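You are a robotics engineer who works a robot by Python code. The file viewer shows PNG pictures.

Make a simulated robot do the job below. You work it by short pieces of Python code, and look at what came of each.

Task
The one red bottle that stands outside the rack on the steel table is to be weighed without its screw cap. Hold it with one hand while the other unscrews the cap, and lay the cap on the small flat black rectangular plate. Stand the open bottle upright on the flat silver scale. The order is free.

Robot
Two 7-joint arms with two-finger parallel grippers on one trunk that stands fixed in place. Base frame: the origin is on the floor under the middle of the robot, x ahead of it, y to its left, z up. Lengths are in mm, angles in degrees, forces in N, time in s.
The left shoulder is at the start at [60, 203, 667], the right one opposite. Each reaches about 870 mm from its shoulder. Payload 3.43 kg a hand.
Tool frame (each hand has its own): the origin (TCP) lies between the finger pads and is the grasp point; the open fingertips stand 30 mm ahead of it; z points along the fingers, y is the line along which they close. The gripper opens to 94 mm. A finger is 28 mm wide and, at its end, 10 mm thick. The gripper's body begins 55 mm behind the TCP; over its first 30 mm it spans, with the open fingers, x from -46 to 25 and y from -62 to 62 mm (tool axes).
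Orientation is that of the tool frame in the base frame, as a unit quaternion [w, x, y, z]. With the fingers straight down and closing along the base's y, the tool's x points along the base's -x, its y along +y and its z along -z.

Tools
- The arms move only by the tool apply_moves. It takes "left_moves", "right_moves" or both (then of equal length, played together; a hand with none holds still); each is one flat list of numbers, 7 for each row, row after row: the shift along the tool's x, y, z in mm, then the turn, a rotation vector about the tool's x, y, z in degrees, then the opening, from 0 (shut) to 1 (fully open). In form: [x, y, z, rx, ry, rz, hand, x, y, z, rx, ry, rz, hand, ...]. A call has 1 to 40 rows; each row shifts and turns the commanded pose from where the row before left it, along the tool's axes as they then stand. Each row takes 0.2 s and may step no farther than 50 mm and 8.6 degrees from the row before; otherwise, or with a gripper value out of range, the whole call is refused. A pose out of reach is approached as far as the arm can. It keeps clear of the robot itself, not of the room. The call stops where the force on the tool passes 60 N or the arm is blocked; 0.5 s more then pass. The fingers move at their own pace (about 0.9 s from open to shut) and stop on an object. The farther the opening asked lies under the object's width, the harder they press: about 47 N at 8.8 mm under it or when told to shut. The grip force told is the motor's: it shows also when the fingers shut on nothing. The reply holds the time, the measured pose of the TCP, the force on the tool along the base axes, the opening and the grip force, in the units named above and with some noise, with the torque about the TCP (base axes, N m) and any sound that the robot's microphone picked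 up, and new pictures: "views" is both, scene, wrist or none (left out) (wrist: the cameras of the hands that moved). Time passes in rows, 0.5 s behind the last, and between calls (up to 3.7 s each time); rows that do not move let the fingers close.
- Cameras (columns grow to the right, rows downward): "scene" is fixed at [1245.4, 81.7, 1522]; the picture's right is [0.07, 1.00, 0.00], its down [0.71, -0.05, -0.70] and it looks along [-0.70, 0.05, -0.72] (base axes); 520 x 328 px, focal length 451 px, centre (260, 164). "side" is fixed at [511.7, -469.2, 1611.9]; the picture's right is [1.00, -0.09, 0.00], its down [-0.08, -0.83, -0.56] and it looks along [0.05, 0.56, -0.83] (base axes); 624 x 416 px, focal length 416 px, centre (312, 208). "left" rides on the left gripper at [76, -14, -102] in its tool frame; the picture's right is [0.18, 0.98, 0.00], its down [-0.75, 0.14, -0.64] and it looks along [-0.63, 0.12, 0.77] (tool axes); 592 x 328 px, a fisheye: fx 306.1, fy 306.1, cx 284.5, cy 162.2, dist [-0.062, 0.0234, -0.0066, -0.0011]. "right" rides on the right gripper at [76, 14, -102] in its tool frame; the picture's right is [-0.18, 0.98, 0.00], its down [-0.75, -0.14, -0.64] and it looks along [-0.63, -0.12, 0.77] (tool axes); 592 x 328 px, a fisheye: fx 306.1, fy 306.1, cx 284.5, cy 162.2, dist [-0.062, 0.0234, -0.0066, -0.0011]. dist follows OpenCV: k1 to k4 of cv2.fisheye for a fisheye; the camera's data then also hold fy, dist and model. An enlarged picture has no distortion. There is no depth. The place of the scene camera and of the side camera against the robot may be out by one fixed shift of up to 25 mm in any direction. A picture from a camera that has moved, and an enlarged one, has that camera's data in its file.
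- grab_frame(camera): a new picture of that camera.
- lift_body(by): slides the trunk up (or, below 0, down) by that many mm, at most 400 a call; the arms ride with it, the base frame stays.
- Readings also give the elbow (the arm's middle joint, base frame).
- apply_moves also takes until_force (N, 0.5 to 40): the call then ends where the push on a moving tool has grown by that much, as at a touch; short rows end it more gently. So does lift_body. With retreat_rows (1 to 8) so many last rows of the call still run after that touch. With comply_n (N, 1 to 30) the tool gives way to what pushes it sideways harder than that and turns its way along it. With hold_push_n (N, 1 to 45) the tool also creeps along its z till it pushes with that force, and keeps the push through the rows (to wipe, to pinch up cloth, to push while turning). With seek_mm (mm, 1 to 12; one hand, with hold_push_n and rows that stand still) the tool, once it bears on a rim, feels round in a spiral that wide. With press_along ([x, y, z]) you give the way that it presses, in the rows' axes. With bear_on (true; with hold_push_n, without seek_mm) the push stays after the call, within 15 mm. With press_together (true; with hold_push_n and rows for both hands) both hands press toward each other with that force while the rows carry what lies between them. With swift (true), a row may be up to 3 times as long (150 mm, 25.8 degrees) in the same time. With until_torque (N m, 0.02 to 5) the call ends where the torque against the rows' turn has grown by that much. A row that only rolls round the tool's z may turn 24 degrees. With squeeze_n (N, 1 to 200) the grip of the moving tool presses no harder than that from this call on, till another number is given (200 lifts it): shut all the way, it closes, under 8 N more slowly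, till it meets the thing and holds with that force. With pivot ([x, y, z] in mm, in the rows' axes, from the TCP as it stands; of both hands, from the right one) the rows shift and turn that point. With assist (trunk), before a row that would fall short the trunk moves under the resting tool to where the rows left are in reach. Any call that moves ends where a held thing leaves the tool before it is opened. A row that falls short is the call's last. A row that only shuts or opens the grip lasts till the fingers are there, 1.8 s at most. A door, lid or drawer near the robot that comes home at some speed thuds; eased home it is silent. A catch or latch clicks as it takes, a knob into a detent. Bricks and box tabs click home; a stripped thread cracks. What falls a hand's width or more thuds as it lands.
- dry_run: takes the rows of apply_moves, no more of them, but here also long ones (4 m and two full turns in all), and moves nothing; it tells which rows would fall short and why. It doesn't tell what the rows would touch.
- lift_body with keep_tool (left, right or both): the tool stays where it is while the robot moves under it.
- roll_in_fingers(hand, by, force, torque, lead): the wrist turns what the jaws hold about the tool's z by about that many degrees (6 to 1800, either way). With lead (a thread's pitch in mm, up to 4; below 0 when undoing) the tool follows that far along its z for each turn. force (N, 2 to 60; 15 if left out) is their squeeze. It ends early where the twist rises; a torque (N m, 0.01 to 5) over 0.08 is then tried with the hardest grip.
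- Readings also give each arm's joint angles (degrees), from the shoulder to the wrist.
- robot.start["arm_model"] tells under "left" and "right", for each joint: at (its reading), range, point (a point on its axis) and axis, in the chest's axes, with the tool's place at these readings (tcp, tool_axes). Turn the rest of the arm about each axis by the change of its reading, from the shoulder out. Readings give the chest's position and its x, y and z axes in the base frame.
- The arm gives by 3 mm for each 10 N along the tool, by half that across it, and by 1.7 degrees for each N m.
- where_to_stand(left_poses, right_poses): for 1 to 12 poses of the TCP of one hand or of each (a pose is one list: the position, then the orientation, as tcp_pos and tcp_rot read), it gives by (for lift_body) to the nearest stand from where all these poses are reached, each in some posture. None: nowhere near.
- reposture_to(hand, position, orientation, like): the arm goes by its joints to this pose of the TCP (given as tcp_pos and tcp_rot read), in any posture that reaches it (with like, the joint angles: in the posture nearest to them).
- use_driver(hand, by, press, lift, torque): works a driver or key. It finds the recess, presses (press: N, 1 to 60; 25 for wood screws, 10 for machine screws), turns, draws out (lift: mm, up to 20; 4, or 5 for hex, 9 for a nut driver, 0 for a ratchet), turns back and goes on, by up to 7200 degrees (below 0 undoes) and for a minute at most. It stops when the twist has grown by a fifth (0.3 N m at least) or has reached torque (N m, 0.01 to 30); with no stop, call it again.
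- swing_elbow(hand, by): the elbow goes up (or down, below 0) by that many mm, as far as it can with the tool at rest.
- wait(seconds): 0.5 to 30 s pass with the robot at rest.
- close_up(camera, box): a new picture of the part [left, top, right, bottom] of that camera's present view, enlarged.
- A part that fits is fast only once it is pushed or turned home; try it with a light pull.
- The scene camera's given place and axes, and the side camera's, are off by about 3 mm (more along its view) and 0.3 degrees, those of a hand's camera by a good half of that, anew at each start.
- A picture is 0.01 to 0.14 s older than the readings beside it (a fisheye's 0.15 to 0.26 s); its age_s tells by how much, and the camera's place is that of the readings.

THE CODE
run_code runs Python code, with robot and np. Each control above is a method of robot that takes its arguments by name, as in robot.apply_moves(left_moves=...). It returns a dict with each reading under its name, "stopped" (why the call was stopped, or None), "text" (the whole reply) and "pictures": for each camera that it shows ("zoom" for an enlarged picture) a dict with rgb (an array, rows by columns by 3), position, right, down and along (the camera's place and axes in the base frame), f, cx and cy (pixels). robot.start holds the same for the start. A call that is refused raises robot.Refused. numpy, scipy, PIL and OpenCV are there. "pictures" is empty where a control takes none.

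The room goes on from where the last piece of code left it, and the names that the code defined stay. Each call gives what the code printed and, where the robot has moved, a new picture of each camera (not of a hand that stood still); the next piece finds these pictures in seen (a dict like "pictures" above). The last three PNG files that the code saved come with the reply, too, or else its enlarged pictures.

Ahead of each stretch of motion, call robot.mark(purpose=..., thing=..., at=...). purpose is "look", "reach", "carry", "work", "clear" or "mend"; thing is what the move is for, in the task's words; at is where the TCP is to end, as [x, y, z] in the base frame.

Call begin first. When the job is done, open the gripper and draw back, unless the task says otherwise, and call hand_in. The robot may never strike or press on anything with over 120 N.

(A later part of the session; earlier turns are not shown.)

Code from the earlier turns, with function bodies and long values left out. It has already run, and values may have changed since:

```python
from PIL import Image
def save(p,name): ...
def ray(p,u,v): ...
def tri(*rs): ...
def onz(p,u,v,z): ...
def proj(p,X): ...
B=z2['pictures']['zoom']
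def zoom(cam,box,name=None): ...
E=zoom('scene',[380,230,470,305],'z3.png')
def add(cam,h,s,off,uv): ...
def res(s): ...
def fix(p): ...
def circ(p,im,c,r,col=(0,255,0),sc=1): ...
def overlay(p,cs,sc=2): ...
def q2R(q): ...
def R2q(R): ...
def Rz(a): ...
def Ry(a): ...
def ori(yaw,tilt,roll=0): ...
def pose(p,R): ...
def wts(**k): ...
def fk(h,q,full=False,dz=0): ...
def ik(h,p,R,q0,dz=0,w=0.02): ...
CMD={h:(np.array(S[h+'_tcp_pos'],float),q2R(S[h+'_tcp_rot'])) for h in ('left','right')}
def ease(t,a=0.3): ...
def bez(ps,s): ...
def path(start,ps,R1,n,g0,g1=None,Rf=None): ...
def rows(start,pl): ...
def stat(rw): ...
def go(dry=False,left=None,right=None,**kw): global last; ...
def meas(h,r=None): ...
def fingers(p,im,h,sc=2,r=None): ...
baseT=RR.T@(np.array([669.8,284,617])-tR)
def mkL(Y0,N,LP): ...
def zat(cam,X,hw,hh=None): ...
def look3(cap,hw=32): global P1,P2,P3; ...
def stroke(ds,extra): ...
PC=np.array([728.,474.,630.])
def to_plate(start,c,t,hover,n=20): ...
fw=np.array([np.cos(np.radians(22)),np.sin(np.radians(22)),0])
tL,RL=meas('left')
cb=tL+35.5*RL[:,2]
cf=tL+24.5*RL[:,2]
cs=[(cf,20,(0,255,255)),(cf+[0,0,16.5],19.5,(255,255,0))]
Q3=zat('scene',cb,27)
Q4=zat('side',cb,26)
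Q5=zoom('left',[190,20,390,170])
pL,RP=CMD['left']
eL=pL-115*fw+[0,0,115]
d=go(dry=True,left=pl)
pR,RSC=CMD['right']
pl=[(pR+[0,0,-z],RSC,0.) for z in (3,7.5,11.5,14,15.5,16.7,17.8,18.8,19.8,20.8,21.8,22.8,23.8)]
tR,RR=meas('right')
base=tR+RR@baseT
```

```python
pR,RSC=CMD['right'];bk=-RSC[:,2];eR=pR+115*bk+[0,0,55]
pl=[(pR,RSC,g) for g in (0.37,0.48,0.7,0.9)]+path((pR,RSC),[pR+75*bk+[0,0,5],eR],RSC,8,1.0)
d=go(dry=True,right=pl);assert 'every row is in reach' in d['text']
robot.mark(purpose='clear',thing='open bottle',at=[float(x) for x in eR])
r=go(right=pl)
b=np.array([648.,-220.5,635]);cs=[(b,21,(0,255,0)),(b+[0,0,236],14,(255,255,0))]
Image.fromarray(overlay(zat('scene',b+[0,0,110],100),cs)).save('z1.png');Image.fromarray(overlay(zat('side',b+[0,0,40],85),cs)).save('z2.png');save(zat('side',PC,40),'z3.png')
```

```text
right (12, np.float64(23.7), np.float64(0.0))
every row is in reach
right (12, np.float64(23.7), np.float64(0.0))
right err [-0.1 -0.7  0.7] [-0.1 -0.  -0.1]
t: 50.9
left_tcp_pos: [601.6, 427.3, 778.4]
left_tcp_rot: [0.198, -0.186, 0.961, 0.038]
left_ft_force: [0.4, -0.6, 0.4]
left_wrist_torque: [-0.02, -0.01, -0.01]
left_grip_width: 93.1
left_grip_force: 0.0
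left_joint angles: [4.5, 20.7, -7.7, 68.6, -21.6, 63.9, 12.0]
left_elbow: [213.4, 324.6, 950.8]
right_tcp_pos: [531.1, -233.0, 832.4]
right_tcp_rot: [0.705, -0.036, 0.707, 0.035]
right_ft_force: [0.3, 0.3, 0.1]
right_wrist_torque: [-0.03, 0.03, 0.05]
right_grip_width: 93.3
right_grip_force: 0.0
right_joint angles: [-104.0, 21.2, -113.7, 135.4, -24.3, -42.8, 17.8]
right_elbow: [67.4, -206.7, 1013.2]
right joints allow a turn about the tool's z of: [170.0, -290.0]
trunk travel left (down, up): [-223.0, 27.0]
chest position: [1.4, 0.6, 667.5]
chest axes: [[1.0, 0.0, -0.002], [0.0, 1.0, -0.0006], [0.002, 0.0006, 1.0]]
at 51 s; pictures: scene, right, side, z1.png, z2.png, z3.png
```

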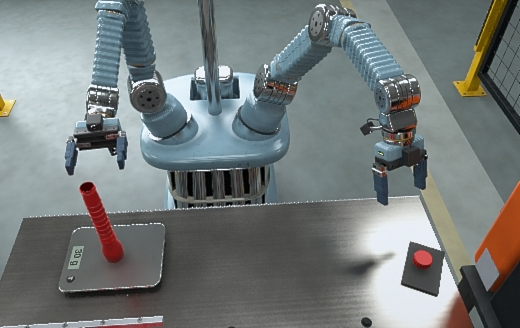

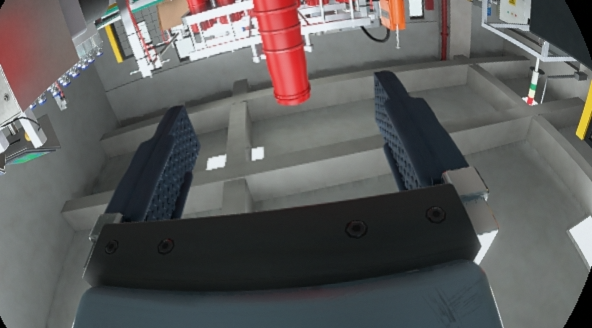

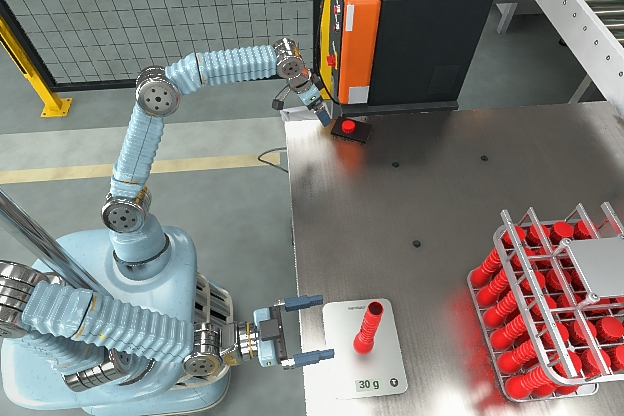

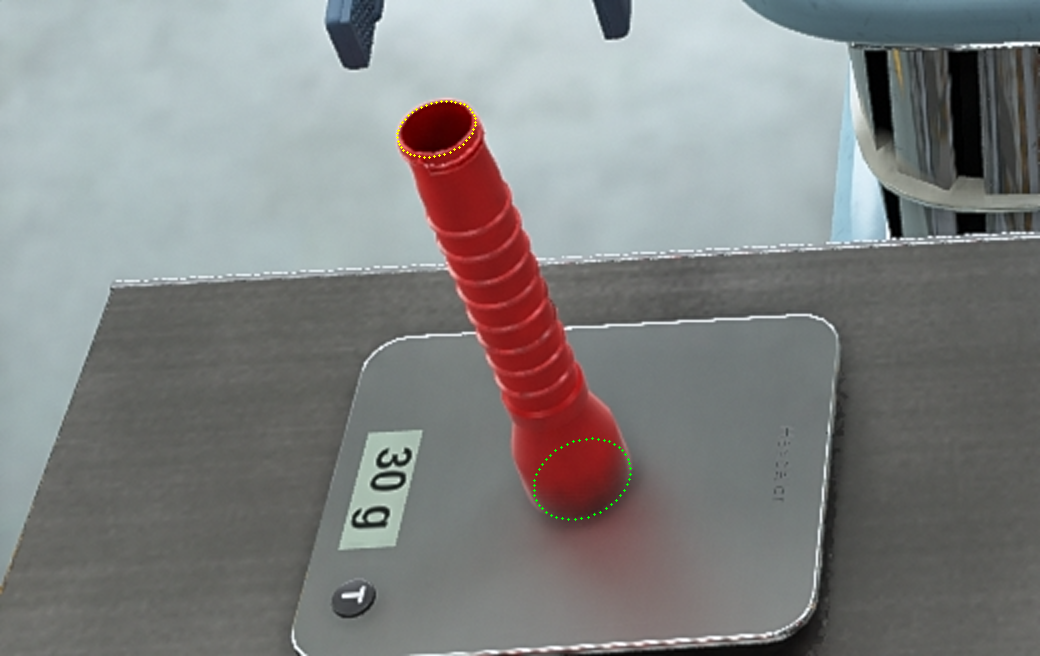

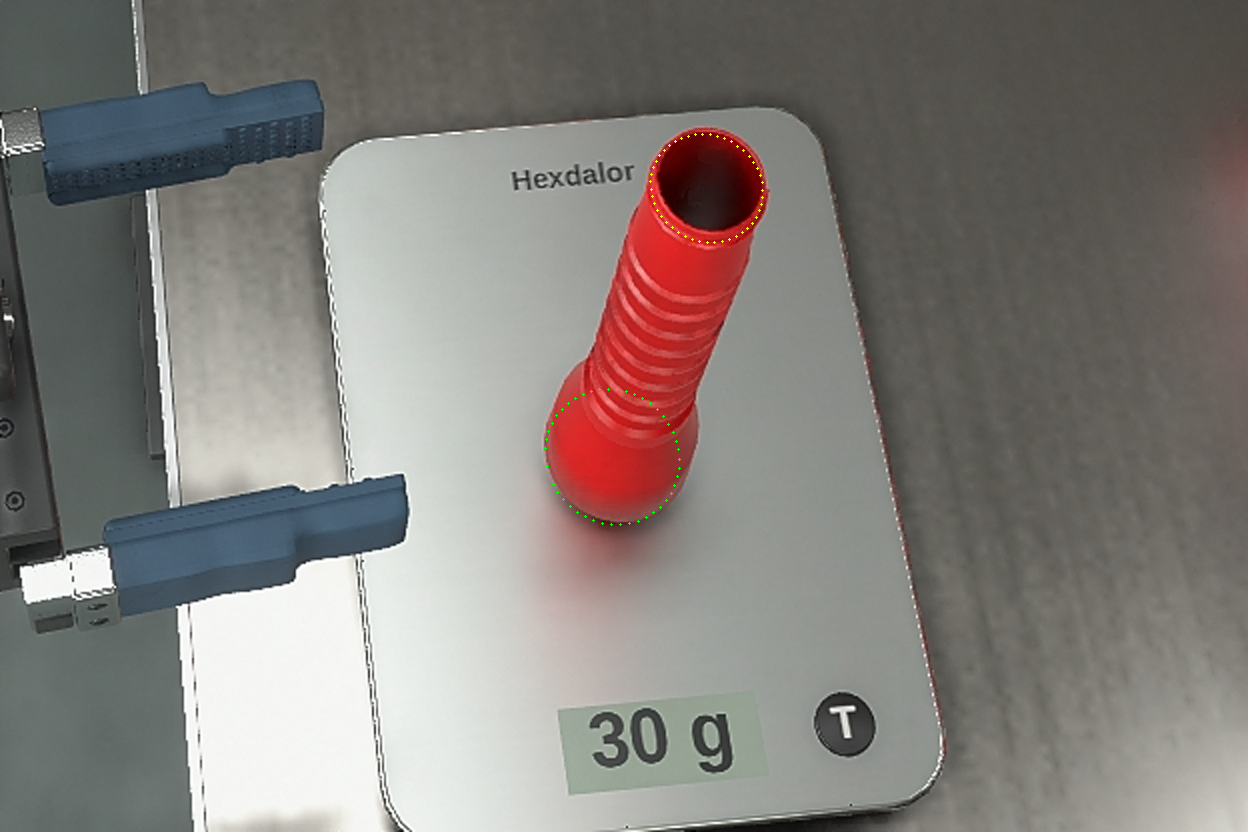

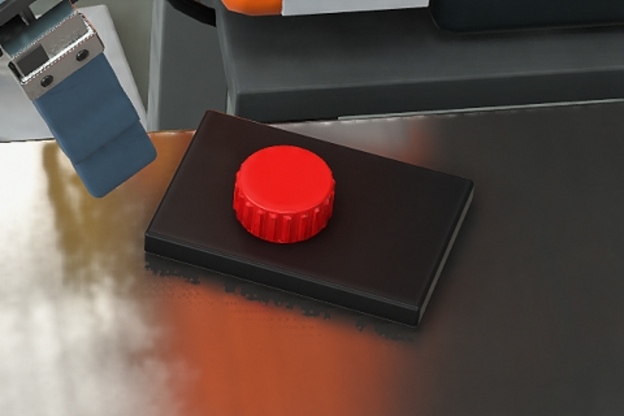

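```python
E2=zoom('scene',[380,230,470,305]);B2=zoom('side',[305,105,390,190])
Image.fromarray(np.hstack([E['rgb'],E2['rgb']]).astype(np.uint8)).save('z1.png')
Image.fromarray(np.hstack([B['rgb'],B2['rgb']]).astype(np.uint8)).save('z2.png')
zoom('side',[300,290,440,405],'z3.png');
```

```text
at 51 s; pictures: z1.png, z2.png, z3.png
```

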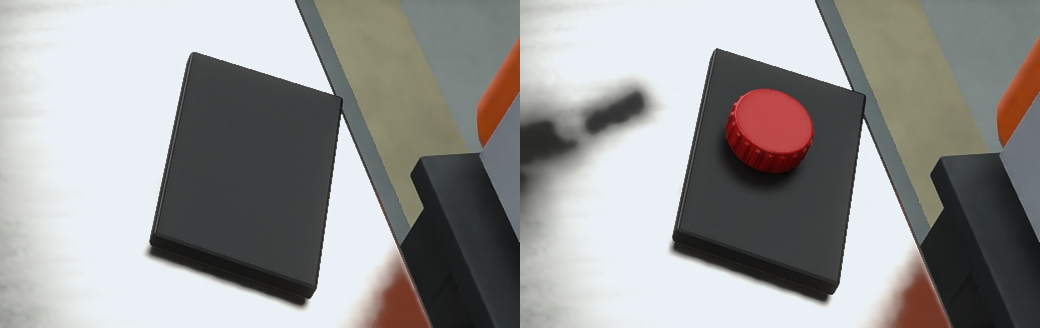

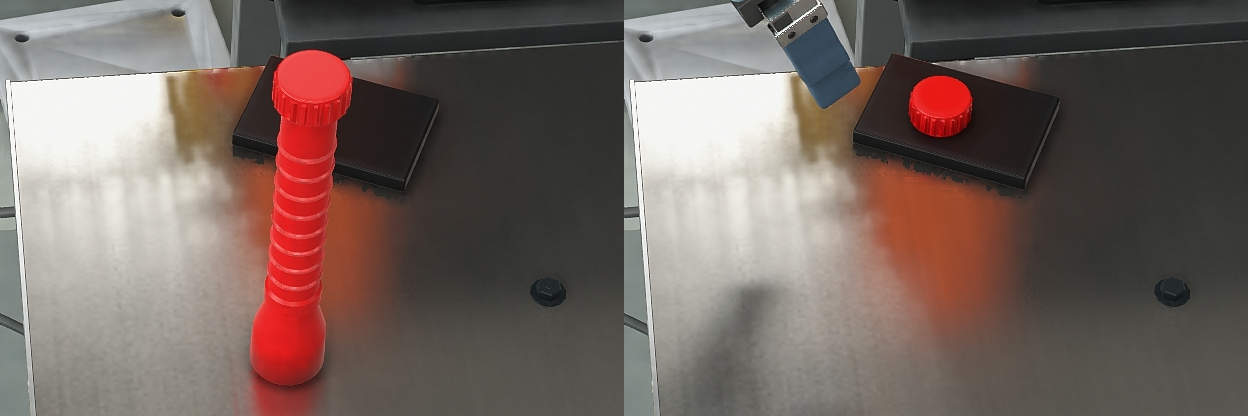

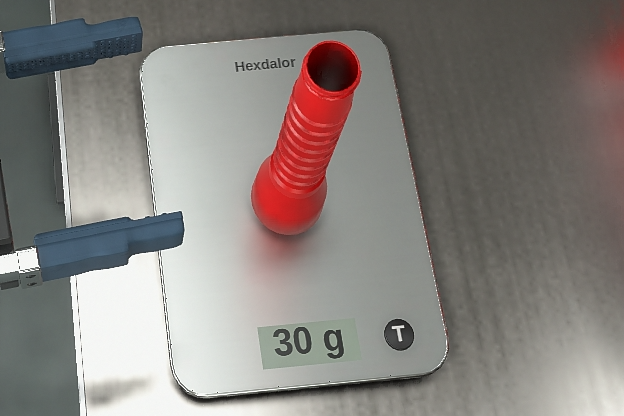

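Request:
hand_in()

```text
Handed in.
```

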